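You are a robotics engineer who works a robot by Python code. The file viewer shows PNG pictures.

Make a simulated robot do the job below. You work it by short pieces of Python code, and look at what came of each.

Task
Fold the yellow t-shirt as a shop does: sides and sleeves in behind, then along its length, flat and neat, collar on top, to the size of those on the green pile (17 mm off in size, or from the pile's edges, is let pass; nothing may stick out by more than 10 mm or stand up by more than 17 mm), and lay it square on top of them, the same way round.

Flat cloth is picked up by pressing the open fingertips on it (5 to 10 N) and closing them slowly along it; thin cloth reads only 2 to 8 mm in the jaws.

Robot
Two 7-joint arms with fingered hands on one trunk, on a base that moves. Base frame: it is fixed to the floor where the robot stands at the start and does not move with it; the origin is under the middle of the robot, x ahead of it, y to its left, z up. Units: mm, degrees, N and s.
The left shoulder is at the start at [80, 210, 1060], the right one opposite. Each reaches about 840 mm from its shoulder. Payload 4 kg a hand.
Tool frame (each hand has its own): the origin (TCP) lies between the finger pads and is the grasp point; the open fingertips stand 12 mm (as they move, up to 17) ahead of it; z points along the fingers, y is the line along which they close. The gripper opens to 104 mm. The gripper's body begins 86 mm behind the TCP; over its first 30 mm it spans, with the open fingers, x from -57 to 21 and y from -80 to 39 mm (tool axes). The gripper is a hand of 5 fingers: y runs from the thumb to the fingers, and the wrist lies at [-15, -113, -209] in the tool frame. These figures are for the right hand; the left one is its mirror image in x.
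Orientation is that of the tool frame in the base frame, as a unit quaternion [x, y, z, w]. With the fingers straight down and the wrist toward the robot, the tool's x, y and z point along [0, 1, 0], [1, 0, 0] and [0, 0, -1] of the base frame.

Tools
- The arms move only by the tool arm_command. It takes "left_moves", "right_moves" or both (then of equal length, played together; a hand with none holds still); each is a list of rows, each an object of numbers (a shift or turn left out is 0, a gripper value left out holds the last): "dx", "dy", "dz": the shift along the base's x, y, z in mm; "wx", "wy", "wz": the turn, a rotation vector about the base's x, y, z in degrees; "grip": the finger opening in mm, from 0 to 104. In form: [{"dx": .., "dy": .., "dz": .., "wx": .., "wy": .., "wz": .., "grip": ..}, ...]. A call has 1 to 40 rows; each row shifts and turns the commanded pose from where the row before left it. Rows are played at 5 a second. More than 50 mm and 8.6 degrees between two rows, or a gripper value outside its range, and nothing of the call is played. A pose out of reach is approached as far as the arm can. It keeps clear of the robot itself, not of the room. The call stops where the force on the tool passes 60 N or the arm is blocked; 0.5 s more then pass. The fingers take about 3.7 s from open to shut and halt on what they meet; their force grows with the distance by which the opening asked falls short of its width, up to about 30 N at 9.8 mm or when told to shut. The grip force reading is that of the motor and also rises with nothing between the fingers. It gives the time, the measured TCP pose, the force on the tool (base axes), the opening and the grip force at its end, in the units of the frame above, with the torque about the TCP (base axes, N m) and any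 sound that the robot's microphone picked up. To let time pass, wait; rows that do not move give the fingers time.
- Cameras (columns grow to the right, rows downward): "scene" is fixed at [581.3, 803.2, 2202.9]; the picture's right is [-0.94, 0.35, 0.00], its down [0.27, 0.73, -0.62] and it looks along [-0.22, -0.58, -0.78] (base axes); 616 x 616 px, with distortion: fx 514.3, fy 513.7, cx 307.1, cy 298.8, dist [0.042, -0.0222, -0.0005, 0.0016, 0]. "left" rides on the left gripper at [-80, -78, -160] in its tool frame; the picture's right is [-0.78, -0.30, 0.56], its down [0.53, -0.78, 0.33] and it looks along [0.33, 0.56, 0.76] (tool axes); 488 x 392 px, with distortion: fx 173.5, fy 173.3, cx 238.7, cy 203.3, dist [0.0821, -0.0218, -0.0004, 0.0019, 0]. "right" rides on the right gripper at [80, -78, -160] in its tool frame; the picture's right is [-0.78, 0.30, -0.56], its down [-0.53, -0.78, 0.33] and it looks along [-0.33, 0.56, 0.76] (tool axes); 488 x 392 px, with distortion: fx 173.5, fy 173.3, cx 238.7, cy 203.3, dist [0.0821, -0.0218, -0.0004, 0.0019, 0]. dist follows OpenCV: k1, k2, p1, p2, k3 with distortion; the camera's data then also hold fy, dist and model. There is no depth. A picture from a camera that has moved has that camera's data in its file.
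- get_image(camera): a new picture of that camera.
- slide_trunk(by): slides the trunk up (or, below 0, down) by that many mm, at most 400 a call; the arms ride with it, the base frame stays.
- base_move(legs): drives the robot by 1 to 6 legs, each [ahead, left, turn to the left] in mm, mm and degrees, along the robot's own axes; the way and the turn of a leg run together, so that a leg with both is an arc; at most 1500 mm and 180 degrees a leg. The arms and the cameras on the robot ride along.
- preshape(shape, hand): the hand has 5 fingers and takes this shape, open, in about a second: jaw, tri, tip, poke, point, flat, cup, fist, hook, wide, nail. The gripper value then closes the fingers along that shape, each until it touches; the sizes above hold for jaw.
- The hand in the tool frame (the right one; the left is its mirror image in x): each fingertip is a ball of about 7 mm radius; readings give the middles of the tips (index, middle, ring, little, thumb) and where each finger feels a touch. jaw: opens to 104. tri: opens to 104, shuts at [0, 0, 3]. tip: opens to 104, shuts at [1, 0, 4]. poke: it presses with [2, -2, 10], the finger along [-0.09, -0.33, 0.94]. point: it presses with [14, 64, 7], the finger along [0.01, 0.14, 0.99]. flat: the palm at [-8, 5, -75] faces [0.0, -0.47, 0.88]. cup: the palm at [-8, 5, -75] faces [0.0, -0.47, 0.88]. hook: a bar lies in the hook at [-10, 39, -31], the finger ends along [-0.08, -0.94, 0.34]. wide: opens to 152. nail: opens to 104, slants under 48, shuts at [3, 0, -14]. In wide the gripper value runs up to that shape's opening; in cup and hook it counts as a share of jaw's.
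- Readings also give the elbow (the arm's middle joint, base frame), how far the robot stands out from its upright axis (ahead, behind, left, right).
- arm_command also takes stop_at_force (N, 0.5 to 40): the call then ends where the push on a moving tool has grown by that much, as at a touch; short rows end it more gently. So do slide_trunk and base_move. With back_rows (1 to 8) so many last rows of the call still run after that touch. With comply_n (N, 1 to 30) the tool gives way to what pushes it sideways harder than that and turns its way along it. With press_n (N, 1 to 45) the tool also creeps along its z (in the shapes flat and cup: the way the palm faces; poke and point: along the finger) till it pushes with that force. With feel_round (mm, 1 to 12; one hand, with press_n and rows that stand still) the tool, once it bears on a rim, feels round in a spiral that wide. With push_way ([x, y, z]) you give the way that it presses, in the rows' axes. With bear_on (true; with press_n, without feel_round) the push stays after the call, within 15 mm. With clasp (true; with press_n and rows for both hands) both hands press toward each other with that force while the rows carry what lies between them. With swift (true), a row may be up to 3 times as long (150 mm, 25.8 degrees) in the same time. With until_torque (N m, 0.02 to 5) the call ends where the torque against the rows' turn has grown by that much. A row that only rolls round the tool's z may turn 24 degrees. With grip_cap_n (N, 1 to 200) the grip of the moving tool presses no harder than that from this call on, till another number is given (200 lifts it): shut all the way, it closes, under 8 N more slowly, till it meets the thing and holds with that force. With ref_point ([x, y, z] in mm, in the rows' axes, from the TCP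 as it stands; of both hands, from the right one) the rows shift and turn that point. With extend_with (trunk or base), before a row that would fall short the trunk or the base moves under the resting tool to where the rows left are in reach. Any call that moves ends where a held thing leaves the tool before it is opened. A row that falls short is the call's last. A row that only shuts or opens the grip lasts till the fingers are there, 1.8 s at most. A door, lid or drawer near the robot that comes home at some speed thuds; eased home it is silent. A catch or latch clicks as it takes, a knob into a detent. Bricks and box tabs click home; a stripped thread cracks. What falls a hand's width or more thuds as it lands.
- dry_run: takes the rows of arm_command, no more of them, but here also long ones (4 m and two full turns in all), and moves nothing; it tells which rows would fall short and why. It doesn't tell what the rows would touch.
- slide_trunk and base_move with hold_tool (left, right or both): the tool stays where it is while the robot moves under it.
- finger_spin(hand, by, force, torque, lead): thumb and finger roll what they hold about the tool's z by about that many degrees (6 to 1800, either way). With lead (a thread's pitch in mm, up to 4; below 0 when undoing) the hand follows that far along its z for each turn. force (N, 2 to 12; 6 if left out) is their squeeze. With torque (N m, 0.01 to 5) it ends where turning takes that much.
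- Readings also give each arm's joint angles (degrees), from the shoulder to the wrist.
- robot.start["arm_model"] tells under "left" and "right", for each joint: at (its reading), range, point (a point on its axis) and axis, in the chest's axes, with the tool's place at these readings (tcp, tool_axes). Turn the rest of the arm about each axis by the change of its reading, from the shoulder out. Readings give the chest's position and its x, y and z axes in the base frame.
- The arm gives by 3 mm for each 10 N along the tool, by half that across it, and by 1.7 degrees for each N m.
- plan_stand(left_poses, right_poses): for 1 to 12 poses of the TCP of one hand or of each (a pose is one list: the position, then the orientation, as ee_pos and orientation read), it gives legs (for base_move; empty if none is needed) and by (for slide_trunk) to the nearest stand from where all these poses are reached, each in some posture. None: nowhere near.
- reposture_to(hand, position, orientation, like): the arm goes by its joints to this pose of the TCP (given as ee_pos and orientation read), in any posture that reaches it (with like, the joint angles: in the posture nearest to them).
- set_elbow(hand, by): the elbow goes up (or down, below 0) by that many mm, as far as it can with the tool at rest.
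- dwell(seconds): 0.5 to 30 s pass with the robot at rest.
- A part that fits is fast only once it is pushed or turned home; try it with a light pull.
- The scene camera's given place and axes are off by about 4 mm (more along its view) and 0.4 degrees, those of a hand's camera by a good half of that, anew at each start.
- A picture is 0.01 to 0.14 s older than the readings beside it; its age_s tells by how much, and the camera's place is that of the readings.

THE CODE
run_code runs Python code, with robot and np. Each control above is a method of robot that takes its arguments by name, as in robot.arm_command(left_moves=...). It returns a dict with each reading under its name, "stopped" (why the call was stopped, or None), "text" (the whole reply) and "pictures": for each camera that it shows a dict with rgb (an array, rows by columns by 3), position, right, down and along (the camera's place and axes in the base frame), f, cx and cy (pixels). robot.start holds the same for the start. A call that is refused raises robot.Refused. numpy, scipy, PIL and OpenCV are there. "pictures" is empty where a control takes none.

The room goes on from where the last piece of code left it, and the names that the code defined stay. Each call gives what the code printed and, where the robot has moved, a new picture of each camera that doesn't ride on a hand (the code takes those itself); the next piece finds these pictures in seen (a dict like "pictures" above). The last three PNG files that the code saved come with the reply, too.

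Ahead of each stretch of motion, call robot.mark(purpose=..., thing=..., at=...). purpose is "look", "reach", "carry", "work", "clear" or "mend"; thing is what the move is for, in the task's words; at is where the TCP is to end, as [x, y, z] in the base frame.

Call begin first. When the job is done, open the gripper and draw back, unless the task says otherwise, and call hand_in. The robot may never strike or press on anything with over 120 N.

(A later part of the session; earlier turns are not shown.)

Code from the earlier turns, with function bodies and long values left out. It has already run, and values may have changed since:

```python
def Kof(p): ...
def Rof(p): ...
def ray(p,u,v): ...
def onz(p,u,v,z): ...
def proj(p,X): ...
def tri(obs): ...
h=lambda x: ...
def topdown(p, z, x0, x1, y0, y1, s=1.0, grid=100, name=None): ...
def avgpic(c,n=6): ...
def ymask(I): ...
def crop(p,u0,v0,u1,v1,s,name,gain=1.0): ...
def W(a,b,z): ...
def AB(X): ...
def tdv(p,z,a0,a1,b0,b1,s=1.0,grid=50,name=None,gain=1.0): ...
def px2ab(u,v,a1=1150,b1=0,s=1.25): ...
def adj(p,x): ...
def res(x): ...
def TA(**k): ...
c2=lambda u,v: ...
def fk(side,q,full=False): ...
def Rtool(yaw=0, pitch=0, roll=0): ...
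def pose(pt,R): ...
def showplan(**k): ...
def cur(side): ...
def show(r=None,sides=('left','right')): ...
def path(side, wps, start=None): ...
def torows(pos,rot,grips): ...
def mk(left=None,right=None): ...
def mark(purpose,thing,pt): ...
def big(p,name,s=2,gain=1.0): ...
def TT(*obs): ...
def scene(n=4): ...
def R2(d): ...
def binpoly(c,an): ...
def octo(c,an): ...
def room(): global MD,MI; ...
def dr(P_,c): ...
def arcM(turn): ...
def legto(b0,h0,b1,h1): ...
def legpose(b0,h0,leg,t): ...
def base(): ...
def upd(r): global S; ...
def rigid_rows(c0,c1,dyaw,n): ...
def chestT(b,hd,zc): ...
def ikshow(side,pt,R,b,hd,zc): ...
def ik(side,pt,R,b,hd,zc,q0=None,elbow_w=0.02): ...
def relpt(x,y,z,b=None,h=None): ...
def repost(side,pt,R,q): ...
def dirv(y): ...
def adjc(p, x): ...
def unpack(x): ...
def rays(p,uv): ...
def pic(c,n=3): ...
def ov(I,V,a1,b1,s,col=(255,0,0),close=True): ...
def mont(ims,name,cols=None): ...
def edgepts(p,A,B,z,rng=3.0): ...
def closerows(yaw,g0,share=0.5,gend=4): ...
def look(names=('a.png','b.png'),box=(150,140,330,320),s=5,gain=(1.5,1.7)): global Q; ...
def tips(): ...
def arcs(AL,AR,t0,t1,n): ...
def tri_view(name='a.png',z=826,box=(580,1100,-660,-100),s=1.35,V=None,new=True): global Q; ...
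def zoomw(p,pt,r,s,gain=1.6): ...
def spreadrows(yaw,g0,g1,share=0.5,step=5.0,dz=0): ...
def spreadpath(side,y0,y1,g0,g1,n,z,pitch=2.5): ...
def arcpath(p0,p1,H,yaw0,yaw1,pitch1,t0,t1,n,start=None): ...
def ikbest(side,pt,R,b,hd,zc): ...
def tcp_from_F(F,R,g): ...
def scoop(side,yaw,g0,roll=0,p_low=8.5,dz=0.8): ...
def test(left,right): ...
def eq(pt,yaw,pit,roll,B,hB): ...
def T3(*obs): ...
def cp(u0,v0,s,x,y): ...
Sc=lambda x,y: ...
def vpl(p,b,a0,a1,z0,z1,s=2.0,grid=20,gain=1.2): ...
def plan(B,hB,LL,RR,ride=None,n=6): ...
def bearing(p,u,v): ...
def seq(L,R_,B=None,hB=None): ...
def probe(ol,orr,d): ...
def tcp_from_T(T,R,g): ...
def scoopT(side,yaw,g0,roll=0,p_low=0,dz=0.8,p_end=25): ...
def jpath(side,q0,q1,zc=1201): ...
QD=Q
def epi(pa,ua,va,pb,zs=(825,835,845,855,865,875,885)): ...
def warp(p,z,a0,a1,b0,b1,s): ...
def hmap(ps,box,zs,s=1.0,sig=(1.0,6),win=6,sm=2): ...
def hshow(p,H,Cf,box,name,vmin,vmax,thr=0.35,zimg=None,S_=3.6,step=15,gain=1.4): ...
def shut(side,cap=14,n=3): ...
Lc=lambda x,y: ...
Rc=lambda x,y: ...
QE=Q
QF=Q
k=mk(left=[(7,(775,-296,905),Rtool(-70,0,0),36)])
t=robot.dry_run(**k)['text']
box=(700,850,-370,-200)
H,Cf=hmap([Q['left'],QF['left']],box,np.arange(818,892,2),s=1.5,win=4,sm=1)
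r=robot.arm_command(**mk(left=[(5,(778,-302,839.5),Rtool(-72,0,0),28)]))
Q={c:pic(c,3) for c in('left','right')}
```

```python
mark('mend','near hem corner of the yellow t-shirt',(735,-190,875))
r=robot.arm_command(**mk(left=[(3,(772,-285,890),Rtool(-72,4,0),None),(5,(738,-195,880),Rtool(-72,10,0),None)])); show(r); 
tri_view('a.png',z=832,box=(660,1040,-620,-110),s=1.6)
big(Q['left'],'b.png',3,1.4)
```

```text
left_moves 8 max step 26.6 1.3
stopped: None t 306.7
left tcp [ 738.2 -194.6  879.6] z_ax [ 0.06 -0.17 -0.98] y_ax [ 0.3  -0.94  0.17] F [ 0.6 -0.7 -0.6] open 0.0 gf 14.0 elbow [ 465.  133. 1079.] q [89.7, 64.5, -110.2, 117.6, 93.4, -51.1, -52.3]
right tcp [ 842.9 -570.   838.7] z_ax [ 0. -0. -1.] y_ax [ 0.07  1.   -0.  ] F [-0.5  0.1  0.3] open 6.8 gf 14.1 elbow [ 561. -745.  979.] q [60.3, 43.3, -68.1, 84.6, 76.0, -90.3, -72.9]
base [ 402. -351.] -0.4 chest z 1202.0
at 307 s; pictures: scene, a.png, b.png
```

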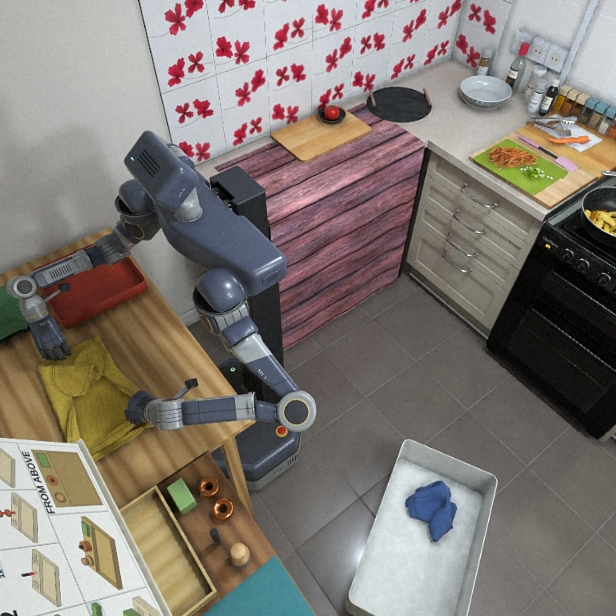

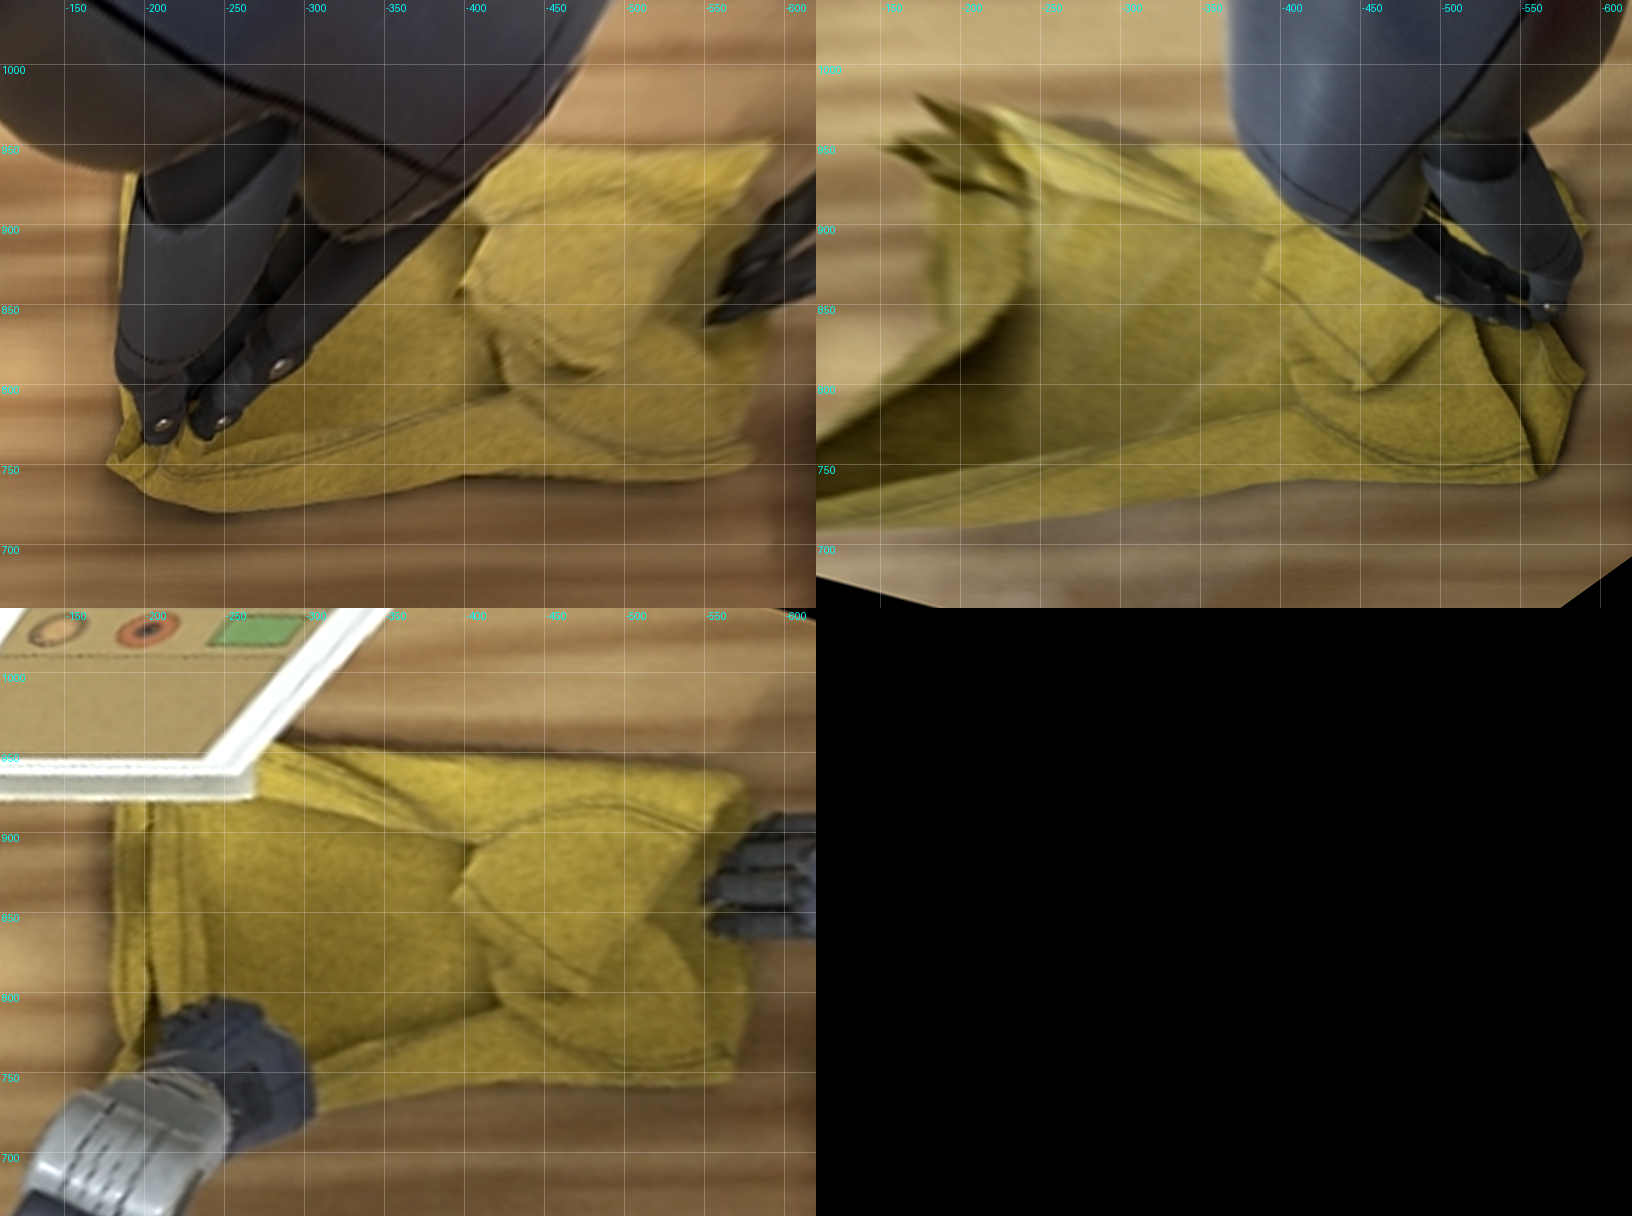

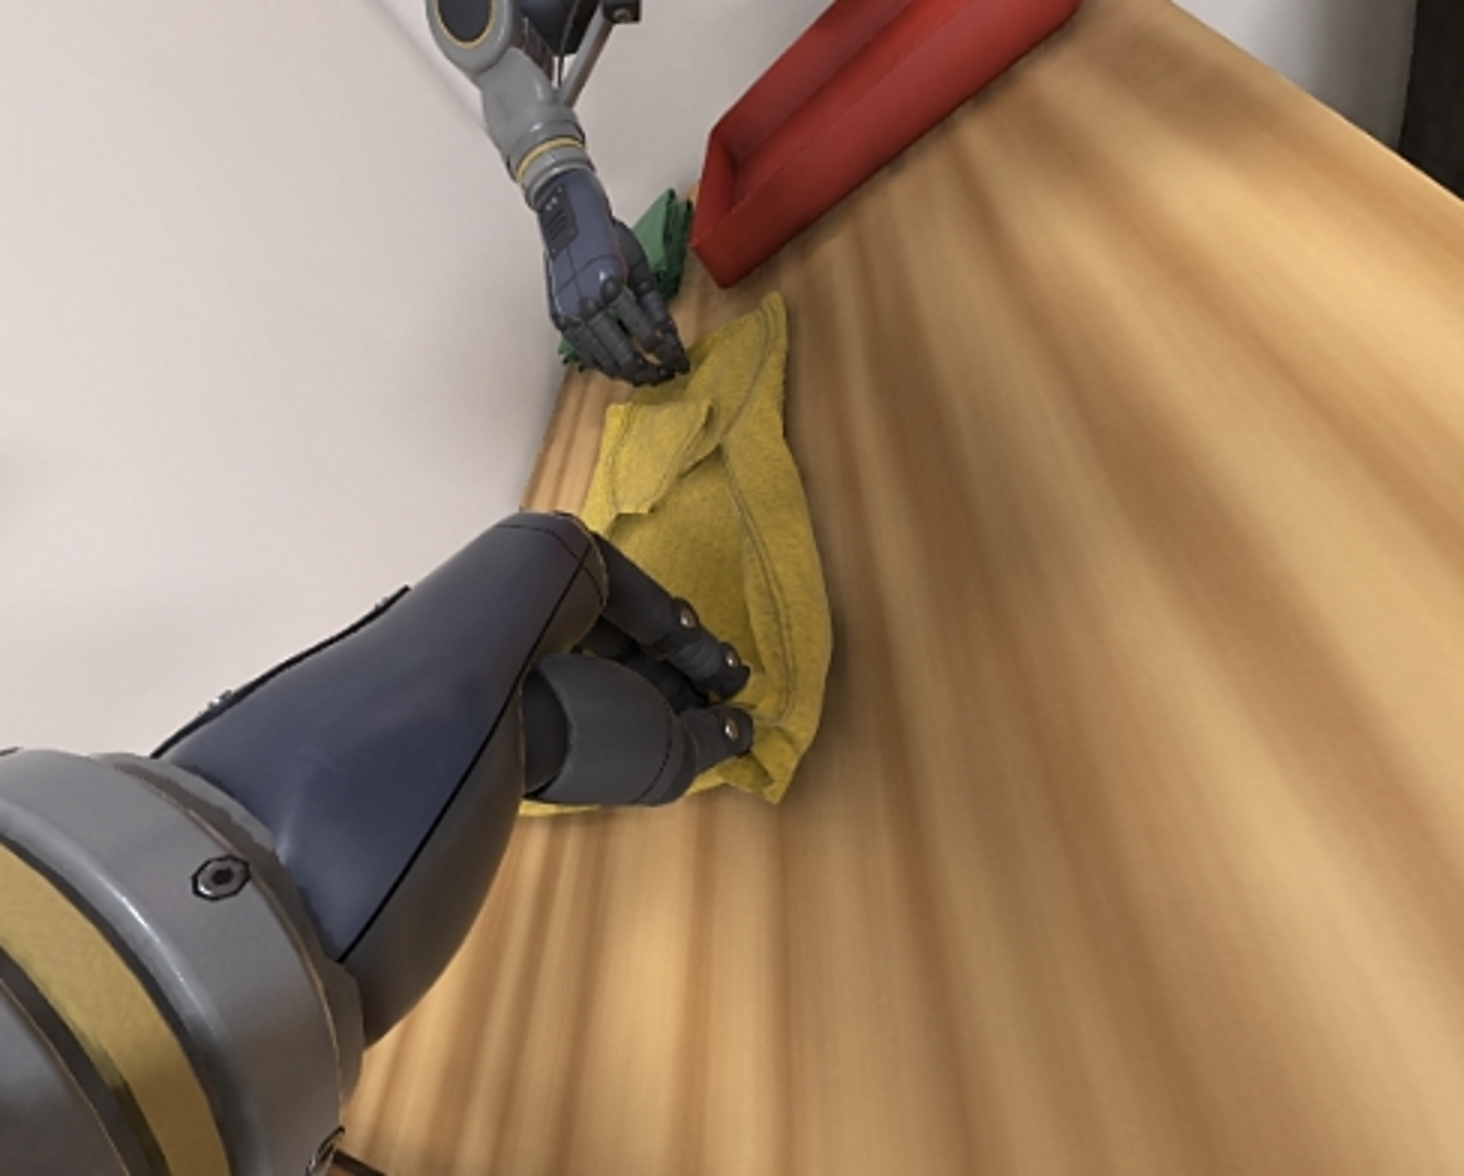

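```python
mark('mend','near hem corner of the yellow t-shirt',(702,-158,836))
k=mk(left=[(3,(712,-168,852),Rtool(-66,14,0),None),(3,(700,-157,836),Rtool(-62,18,0),None)]); print(robot.dry_run(**k)['text'][:100])
r=robot.arm_command(**k); show(r)
k=mk(left=[(3,(697,-151,836),None,22),(3,(702,-158,880),Rtool(-66,10,0),None),(6,(800,-250,925),Rtool(-88,0,0),None)]); print(robot.dry_run(**k)['text'][:100])
r=robot.arm_command(**k); show(r,('left',))
tri_view('a.png',z=828,box=(660,1040,-620,-110),s=1.6)
big(Q['left'],'b.png',3,1.4)
```

```text
left_moves 6 max step 18.5 2.5
every row is in reach
left fingertips at the last pose, as now bent (base frame): [[715.0, 51.0, 833
stopped: None t 308.3
left tcp [ 699.8 -156.6  836.2] z_ax [ 0.14 -0.27 -0.95] y_ax [ 0.45 -0.84  0.3 ] F [ 1.5 -2.4  0.8] open 0.0 gf 14.4 elbow [ 386.  131. 1117.] q [106.7, 71.1, -130.8, 115.2, 115.1, -33.6, -82.3]
right tcp [ 842.5 -569.7  839.2] z_ax [ 0. -0. -1.] y_ax [ 0.07  1.   -0.  ] F [-0.6  0.5 -0.2] open 6.8 gf 13.7 elbow [ 561. -745.  979.] q [60.3, 43.3, -68.1, 84.6, 76.0, -90.3, -72.9]
base [ 402. -351.] -0.4 chest z 1202.1
left_moves 12 max step 34.2 4.0
every row is in reach
left fingertips at the last pose, as now bent (base frame): [[834.0, -5.0, 920
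stopped: None t 311.3
left tcp [ 799.6 -250.3  925.3] z_ax [-0.   -0.01 -1.  ] y_ax [ 0.04 -1.    0.01] F [-0.5  0.1 -2.8] open 22.3 gf 0.2 elbow [ 654.  102. 1237.] q [51.2, 95.4, -109.2, 104.8, 121.5, -42.4, -53.0]
base [ 402. -351.] -0.4 chest z 1202.0
at 311 s; pictures: scene, a.png, b.png
```

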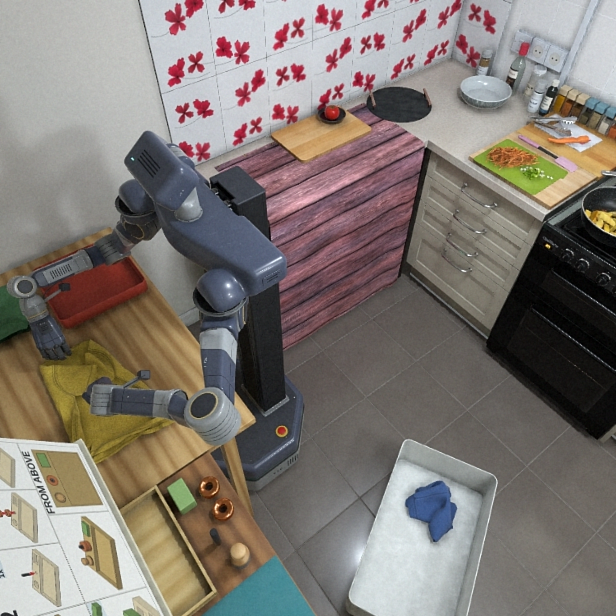

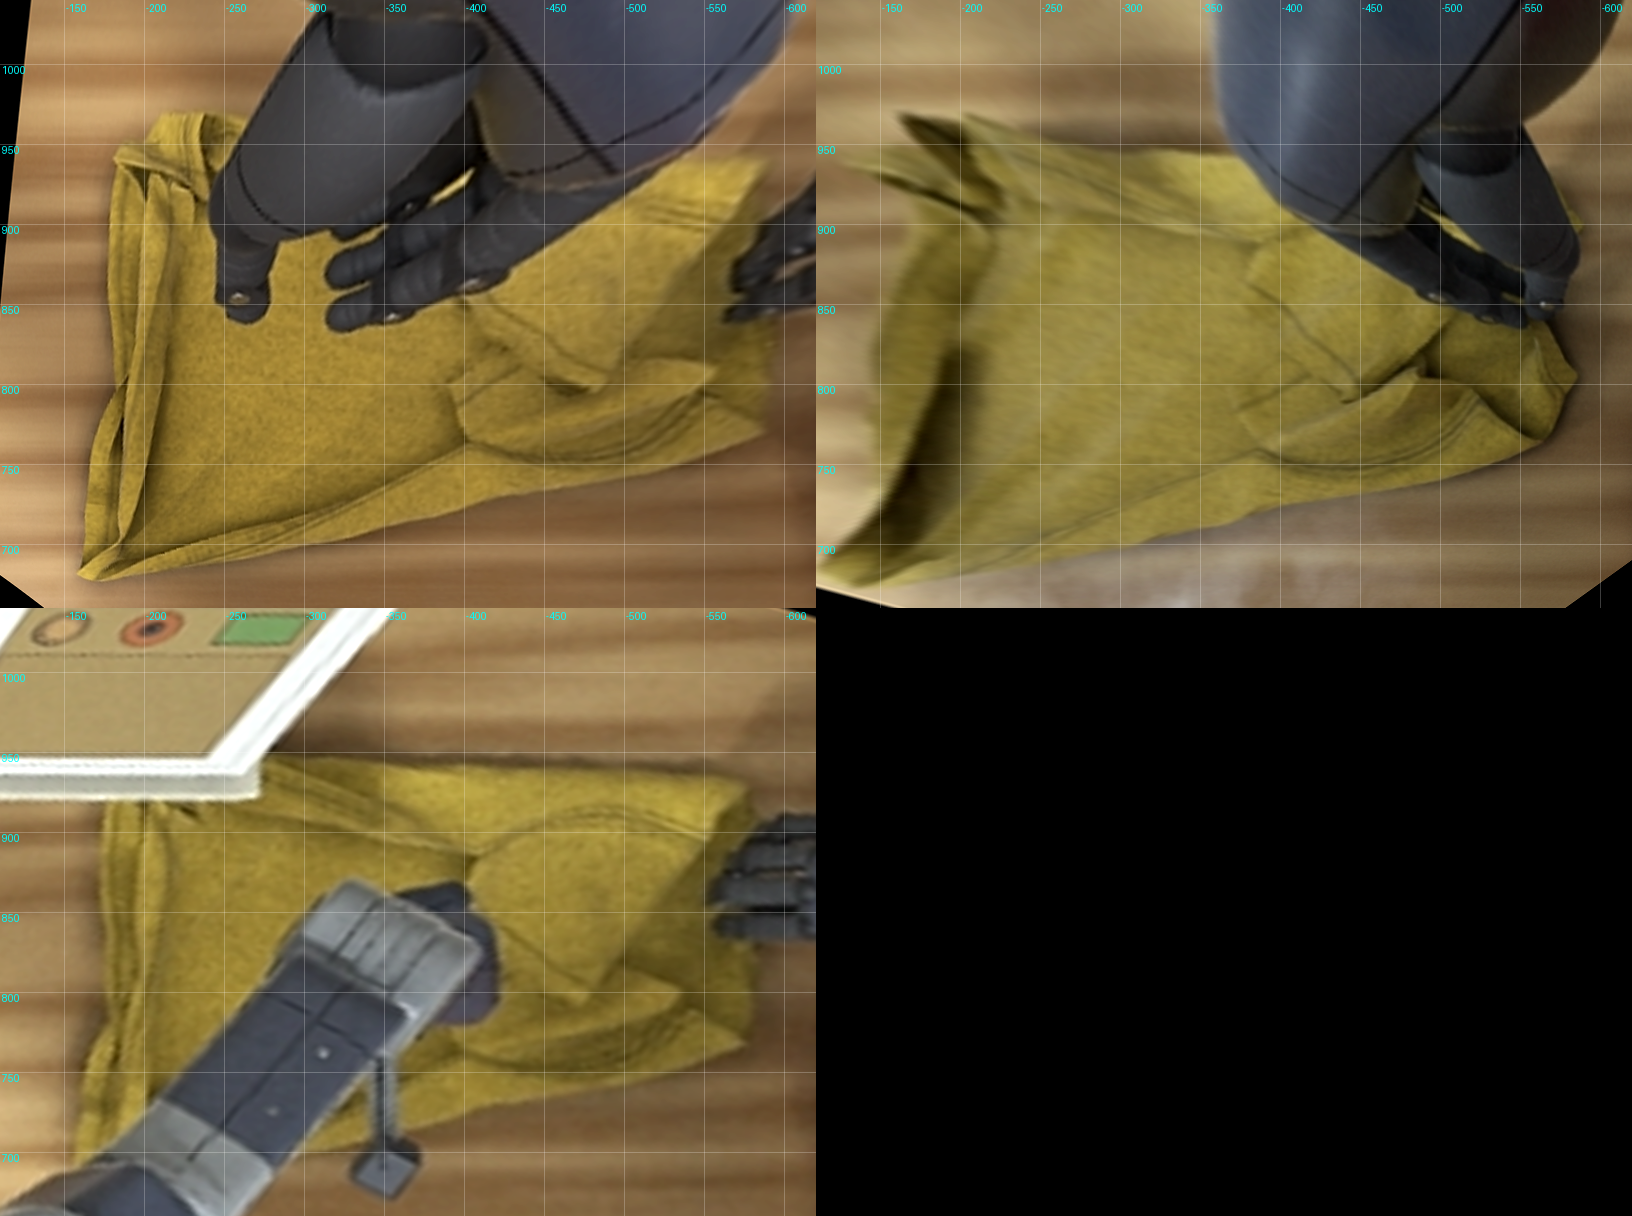

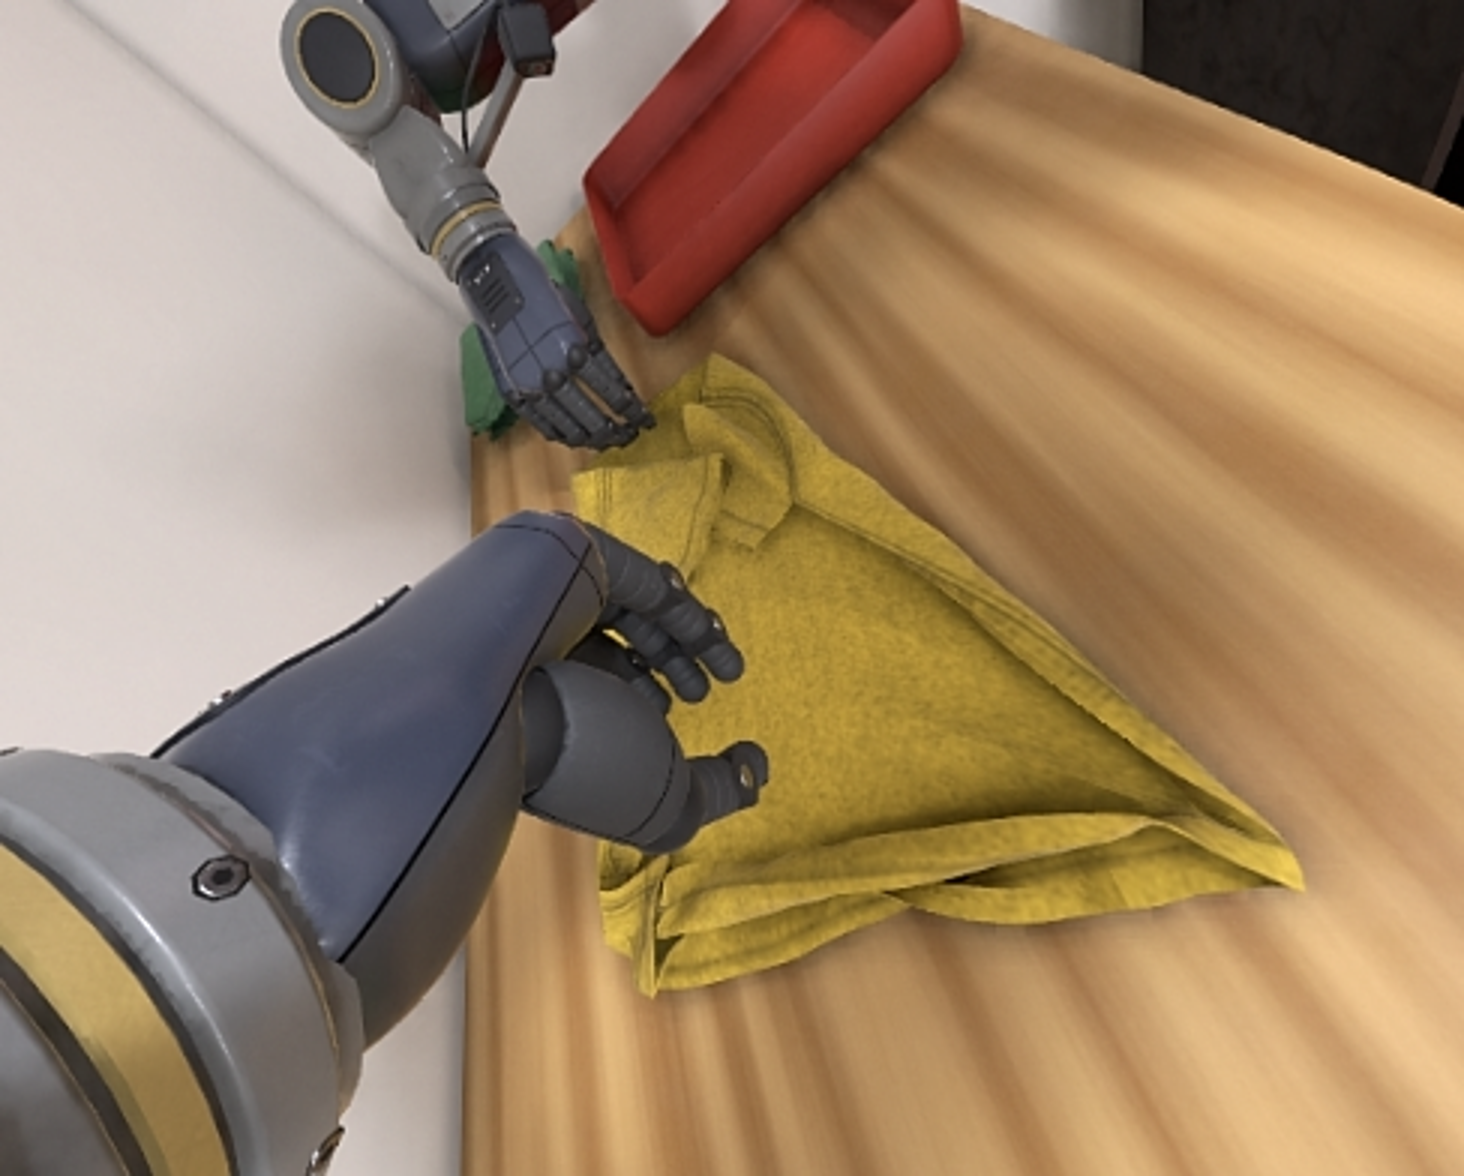

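```python
def stroke(side,F0,F1,yaw,pit,roll,g,nin=4,n=9,up=30,zin=25,go=True):
    R=Rtool(yaw,pit,roll); F0=np.array(F0,float); F1=np.array(F1,float); u=(F1-F0)/np.linalg.norm(F1-F0)
    w=[(nin,tcp_from_F(F0-u*10+[0,0,zin],R,g),R,g),(2,tcp_from_F(F0,R,g),R,None),(n,tcp_from_F(F1,R,g),R,None),(2,tcp_from_F(F1+u*6+[0,0,up],R,g),R,None)]
    return w
mark('mend','hem of the yellow t-shirt (stroke it flat)',(838,-112,840))
w=stroke('left',(838,-255,830),(838,-128,830),-90,-20,-6,22)
k=mk(left=w); t=robot.dry_run(**k)['text']; print(t[:100])
if t.startswith('every'):
    r=robot.arm_command(**k); show(r); tips()
    tri_view('a.png',z=828,box=(660,1040,-620,-80),s=1.5)
    big(Q['left'],'b.png',3,1.4)
```

```text
left_moves 17 max step 22.6 5.4
every row is in reach
left fingertips at the last pose, as now bent (base frame): [[830.0, 135.0, 86
stopped: None t 315.1
left tcp [ 839.2 -106.4  869.9] z_ax [-0.1   0.34 -0.94] y_ax [-0.03 -0.94 -0.34] F [-0.9 -0.3 -1.4] open 22.0 gf 0.0 elbow [ 667.   91. 1247.] q [48.3, 96.9, -118.8, 85.8, 120.5, -58.7, -65.8]
right tcp [ 842.4 -570.   839. ] z_ax [ 0. -0. -1.] y_ax [ 0.07  1.   -0.  ] F [-0.7  0.   0.1] open 6.8 gf 14.1 elbow [ 560. -744.  978.] q [60.5, 43.2, -68.1, 84.9, 76.0, -90.4, -72.7]
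base [ 402. -351.] -0.4 chest z 1201.4
left [[-5.8, 17.6, 3.7], [10.8, 18.7, 4.5], [28.5, 18.6, 0.3], [43.0, 21.3, -11.5], [-0.4, -19.0, 3.3]] None
right [[5.9, 9.9, 3.9], [-11.3, 8.9, 2.5], [-27.9, 5.2, 0.7], [-42.9, 6.5, -12.3], [1.2, -2.4, -0.2]] None
at 315 s; pictures: scene, a.png, b.png
```

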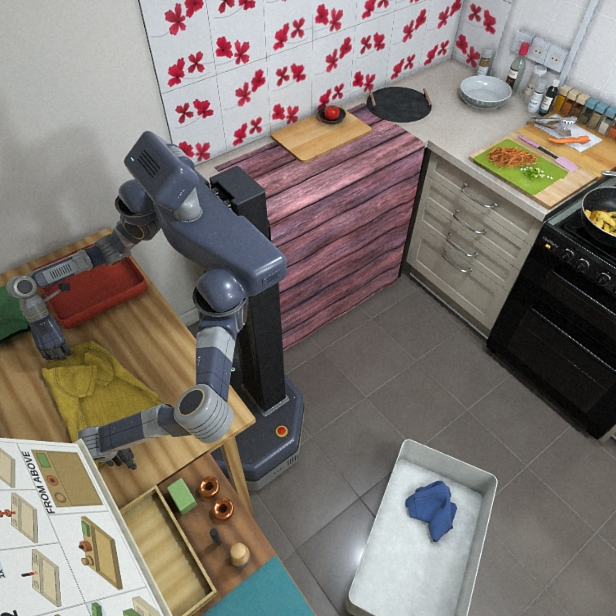

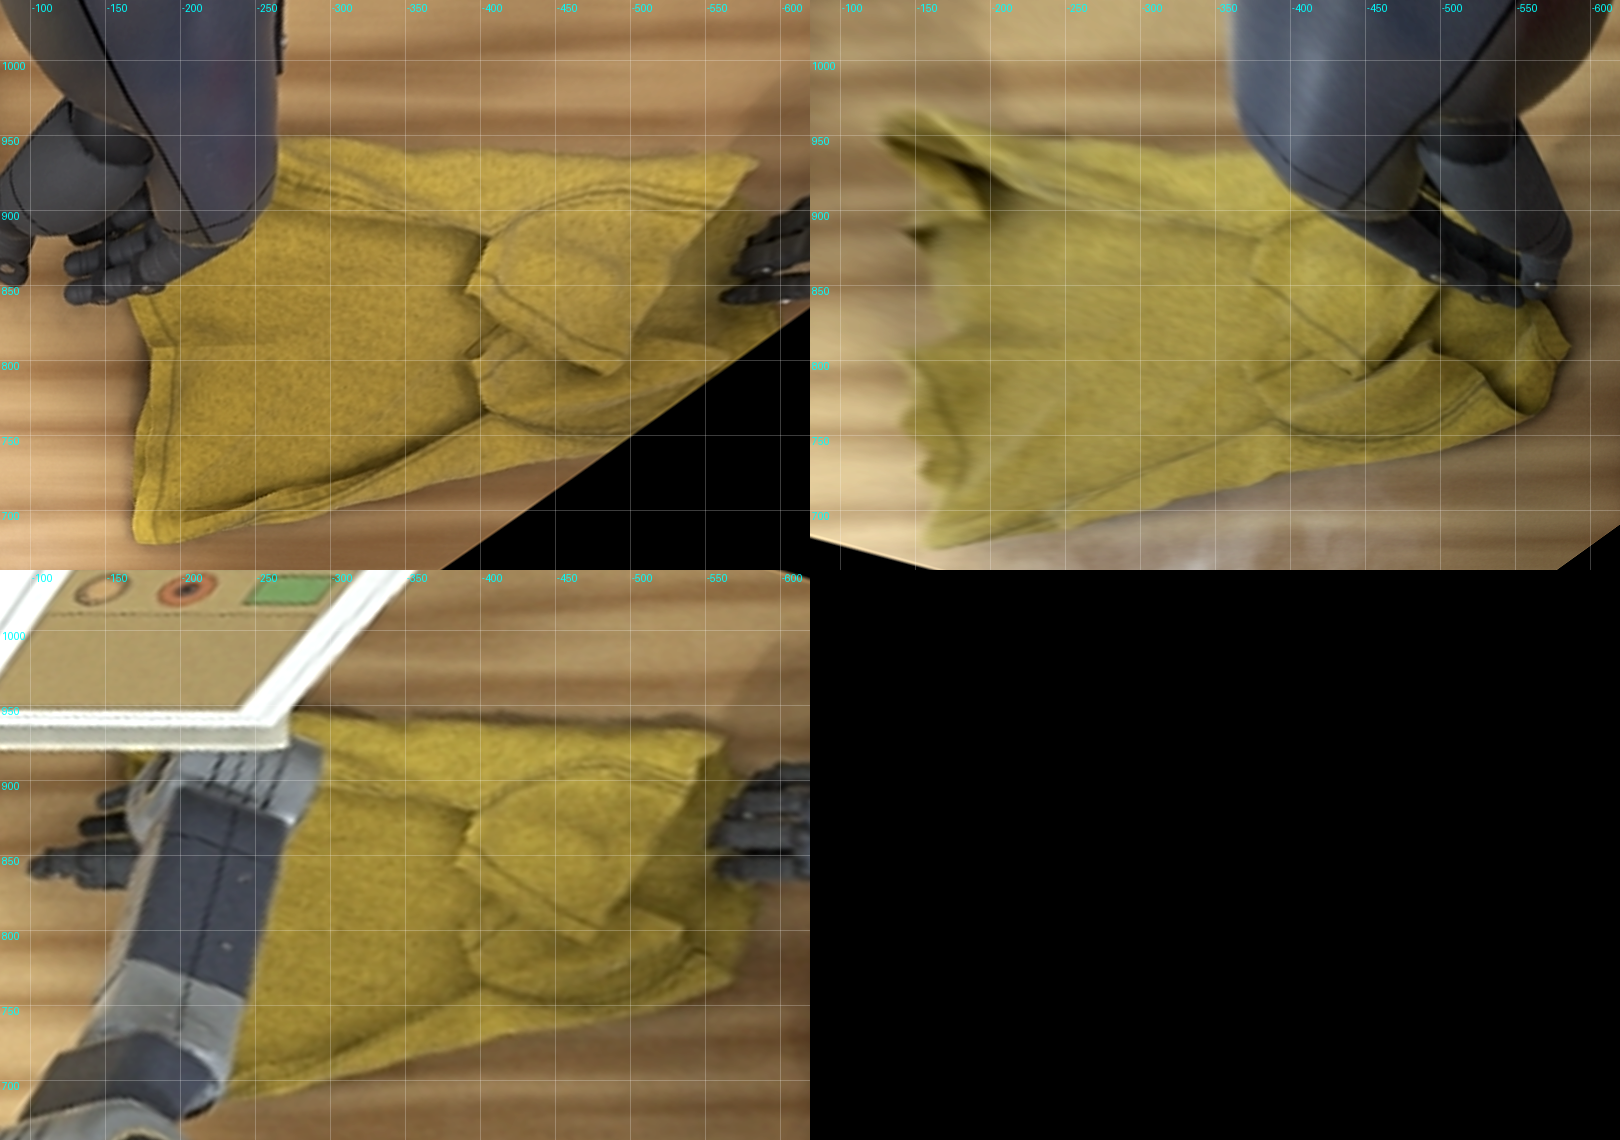

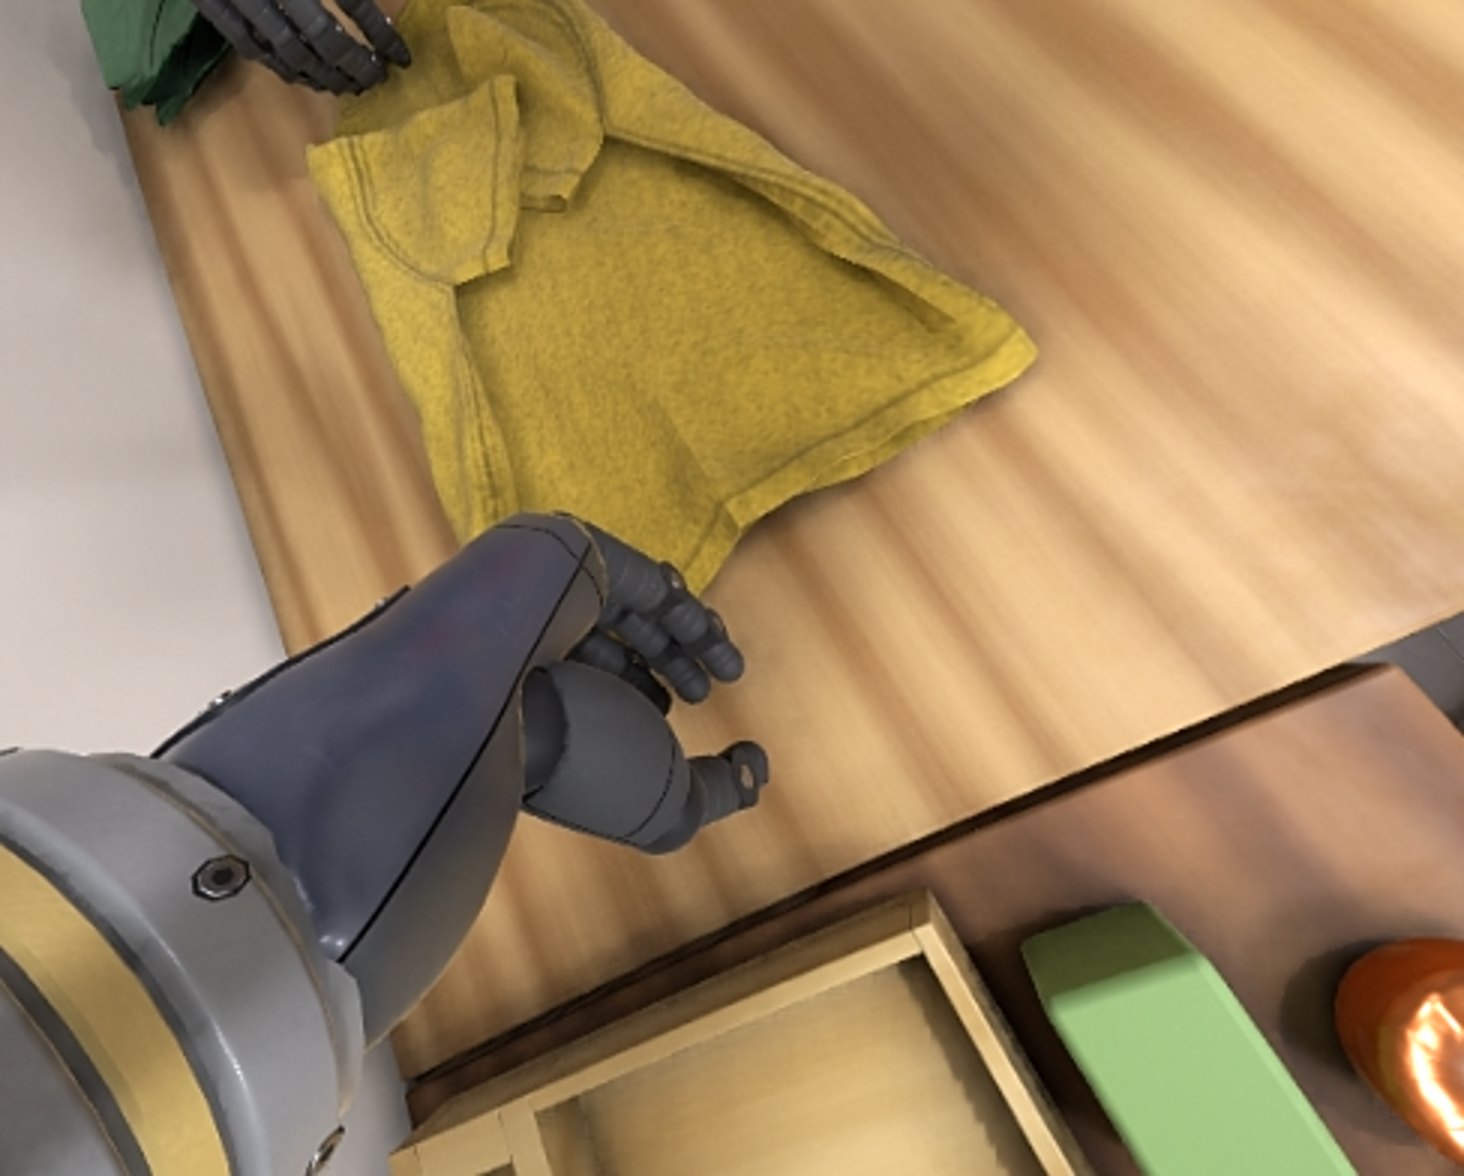

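```python
mark('mend','far hem corner of the yellow t-shirt',(905,-240,915))
k=mk(left=[(3,(860,-150,900),Rtool(-88,-14,-2),None),(4,(915,-255,915),Rtool(-85,-10,0),None)]); print(robot.dry_run(**k)['text'][:100])
r=robot.arm_command(**k); show(r,('left',))
Qp=Q; Q={c:pic(c,5) for c in('left','right')}
for c in Q: print(c,np.round(AB(np.array(Q[c]['position'])),0))
crop(Q['left'],200,200,400,392,5,'a.png',1.6); crop(Q['right'],215,45,300,130,10,'b.png',1.6)
tdv(Q['left'],835,820,1000,-300,-120,5,grid=20,gain=1.6,name='c.png')
```

```text
left_moves 7 max step 35.7 2.5
every row is in reach
left fingertips at the last pose, as now bent (base frame): [[950.0, 15.0, 907
stopped: None t 317.1
left tcp [ 915.  -255.1  914.5] z_ax [-0.02  0.17 -0.98] y_ax [ 0.08 -0.98 -0.18] F [-0.3 -1.2 -2.1] open 22.0 gf 0.1 elbow [ 727.   26. 1245.] q [30.9, 96.9, -111.8, 76.6, 125.1, -52.4, -53.5]
base [ 402. -351.] -0.4 chest z 1201.9
left [ 833. -218. 1084.]
right [ 760. -636. 1001.]
at 317 s; pictures: scene, a.png, b.png, c.png
```

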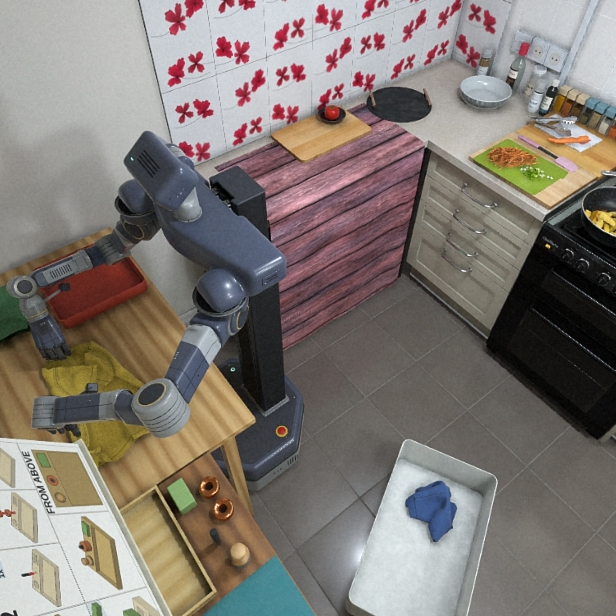

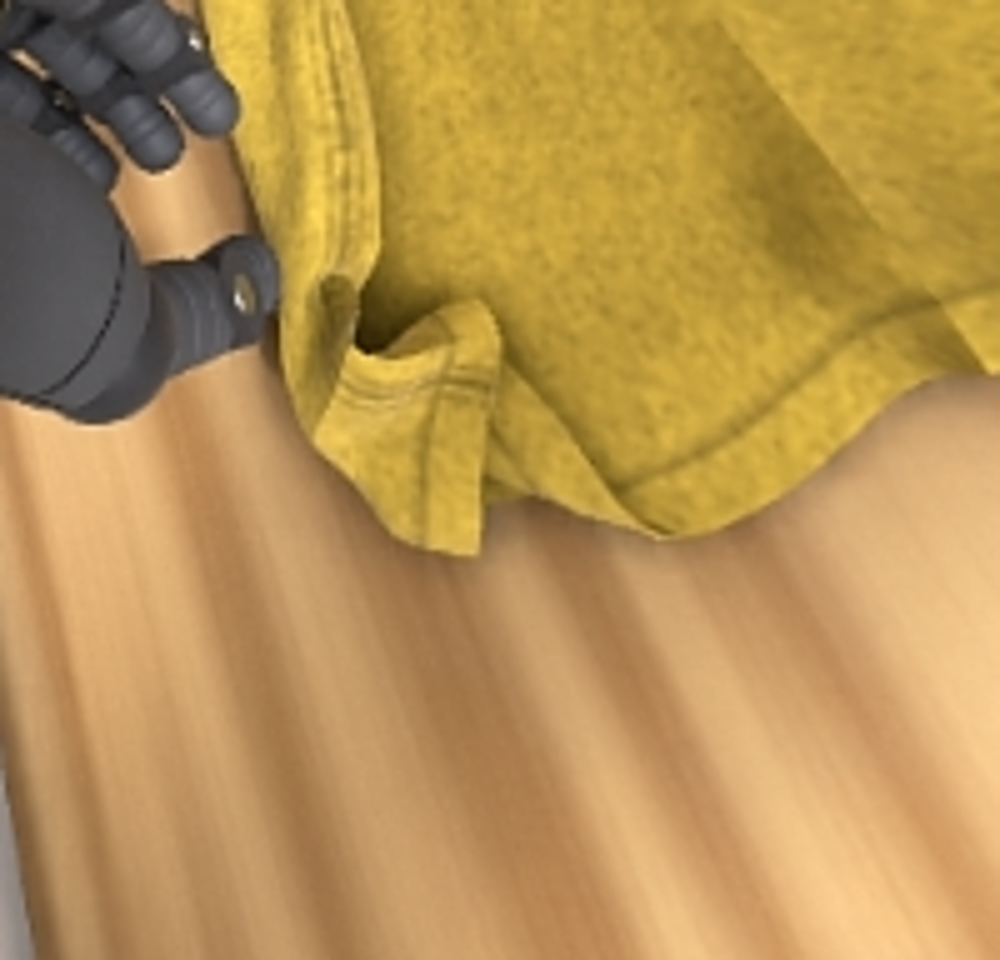

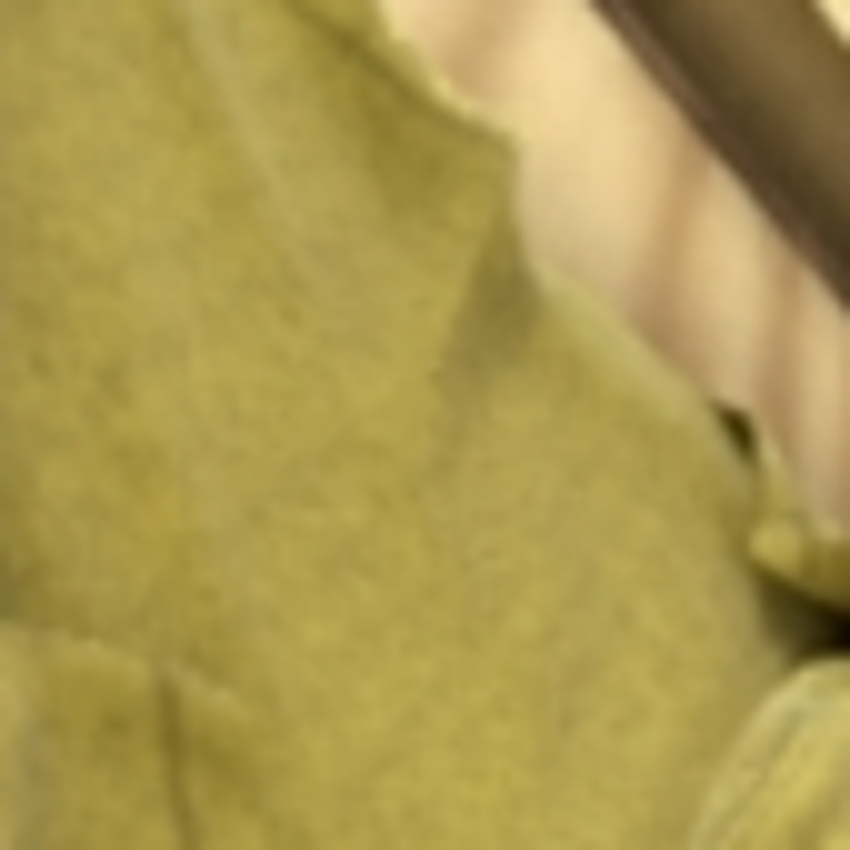

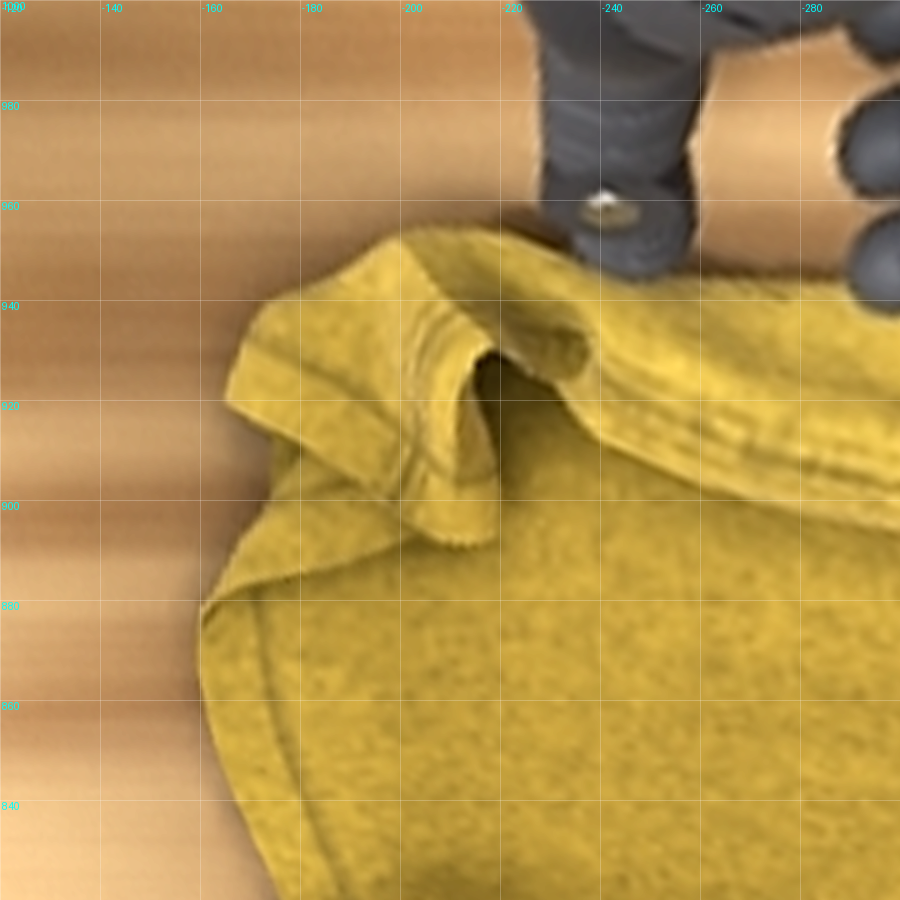

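```python
Lc=lambda x,y:(Q['left'],*cp(200,200,5,x,y)); Rc=lambda x,y:(Q['right'],*cp(215,45,10,x,y))
print('tip',T3(Lc(480,305),Rc(765,548)))
crop(Q['right'],270,70,350,140,12,'a.png',1.6)
crop(QD['right'],380,0,488,70,8,'b.png',1.3); crop(QE['right'],380,0,488,70,8,'c.png',1.3)
```

```text
tip (array([ 890., -217.,  839.]), [1.8, 1.8])
at 317 s; pictures: a.png, b.png, c.png
```

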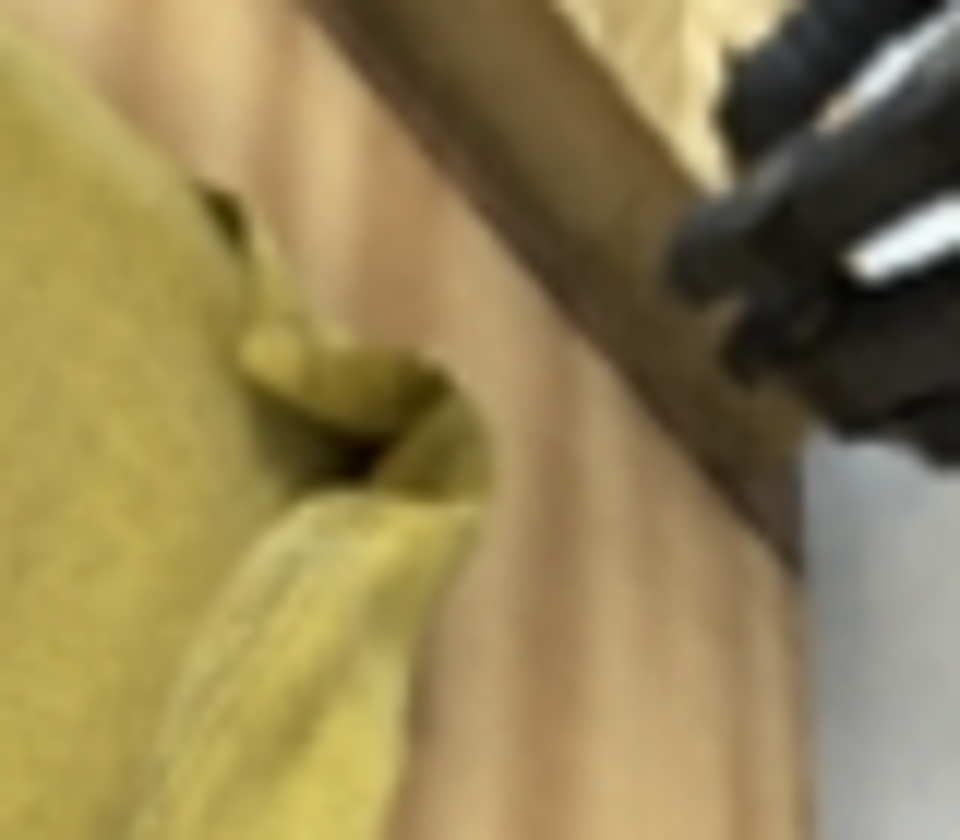

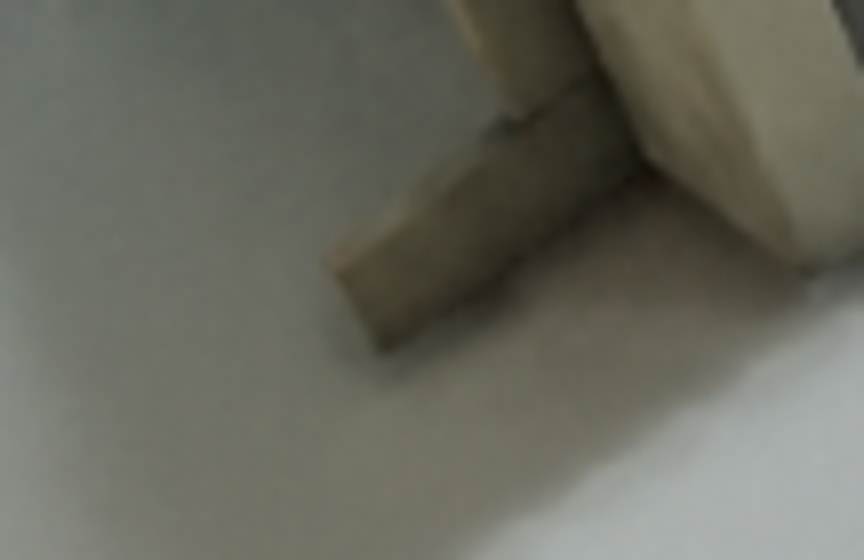

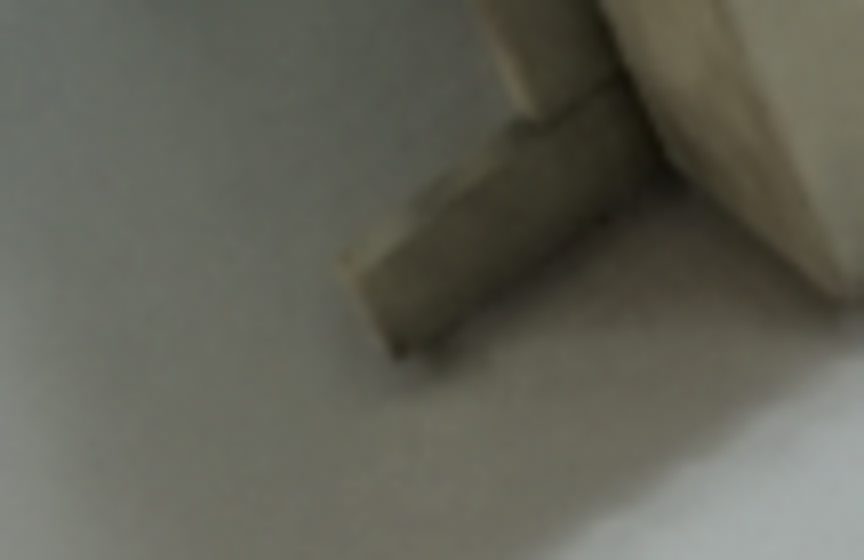

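```python
def ona(p,u,v,a):
    o,d=ray(p,u,v); o=AB(o); d=AB(d); return (o+d*(a-o[0])/d[0]).round()
for n,(x,y) in (('bracket bottom',(385,352)),('bracket top',(655,165)),('shelf corner',(805,272))):
    print(n,ona(QD['right'],*cp(380,0,8,x,y),1088))
```

```text
bracket bottom [1088.   44. 1151.]
bracket top [1088.   38. 1199.]
shelf corner [1088.  -40. 1201.]
at 317 s; pictures: none, as the robot has not moved
```

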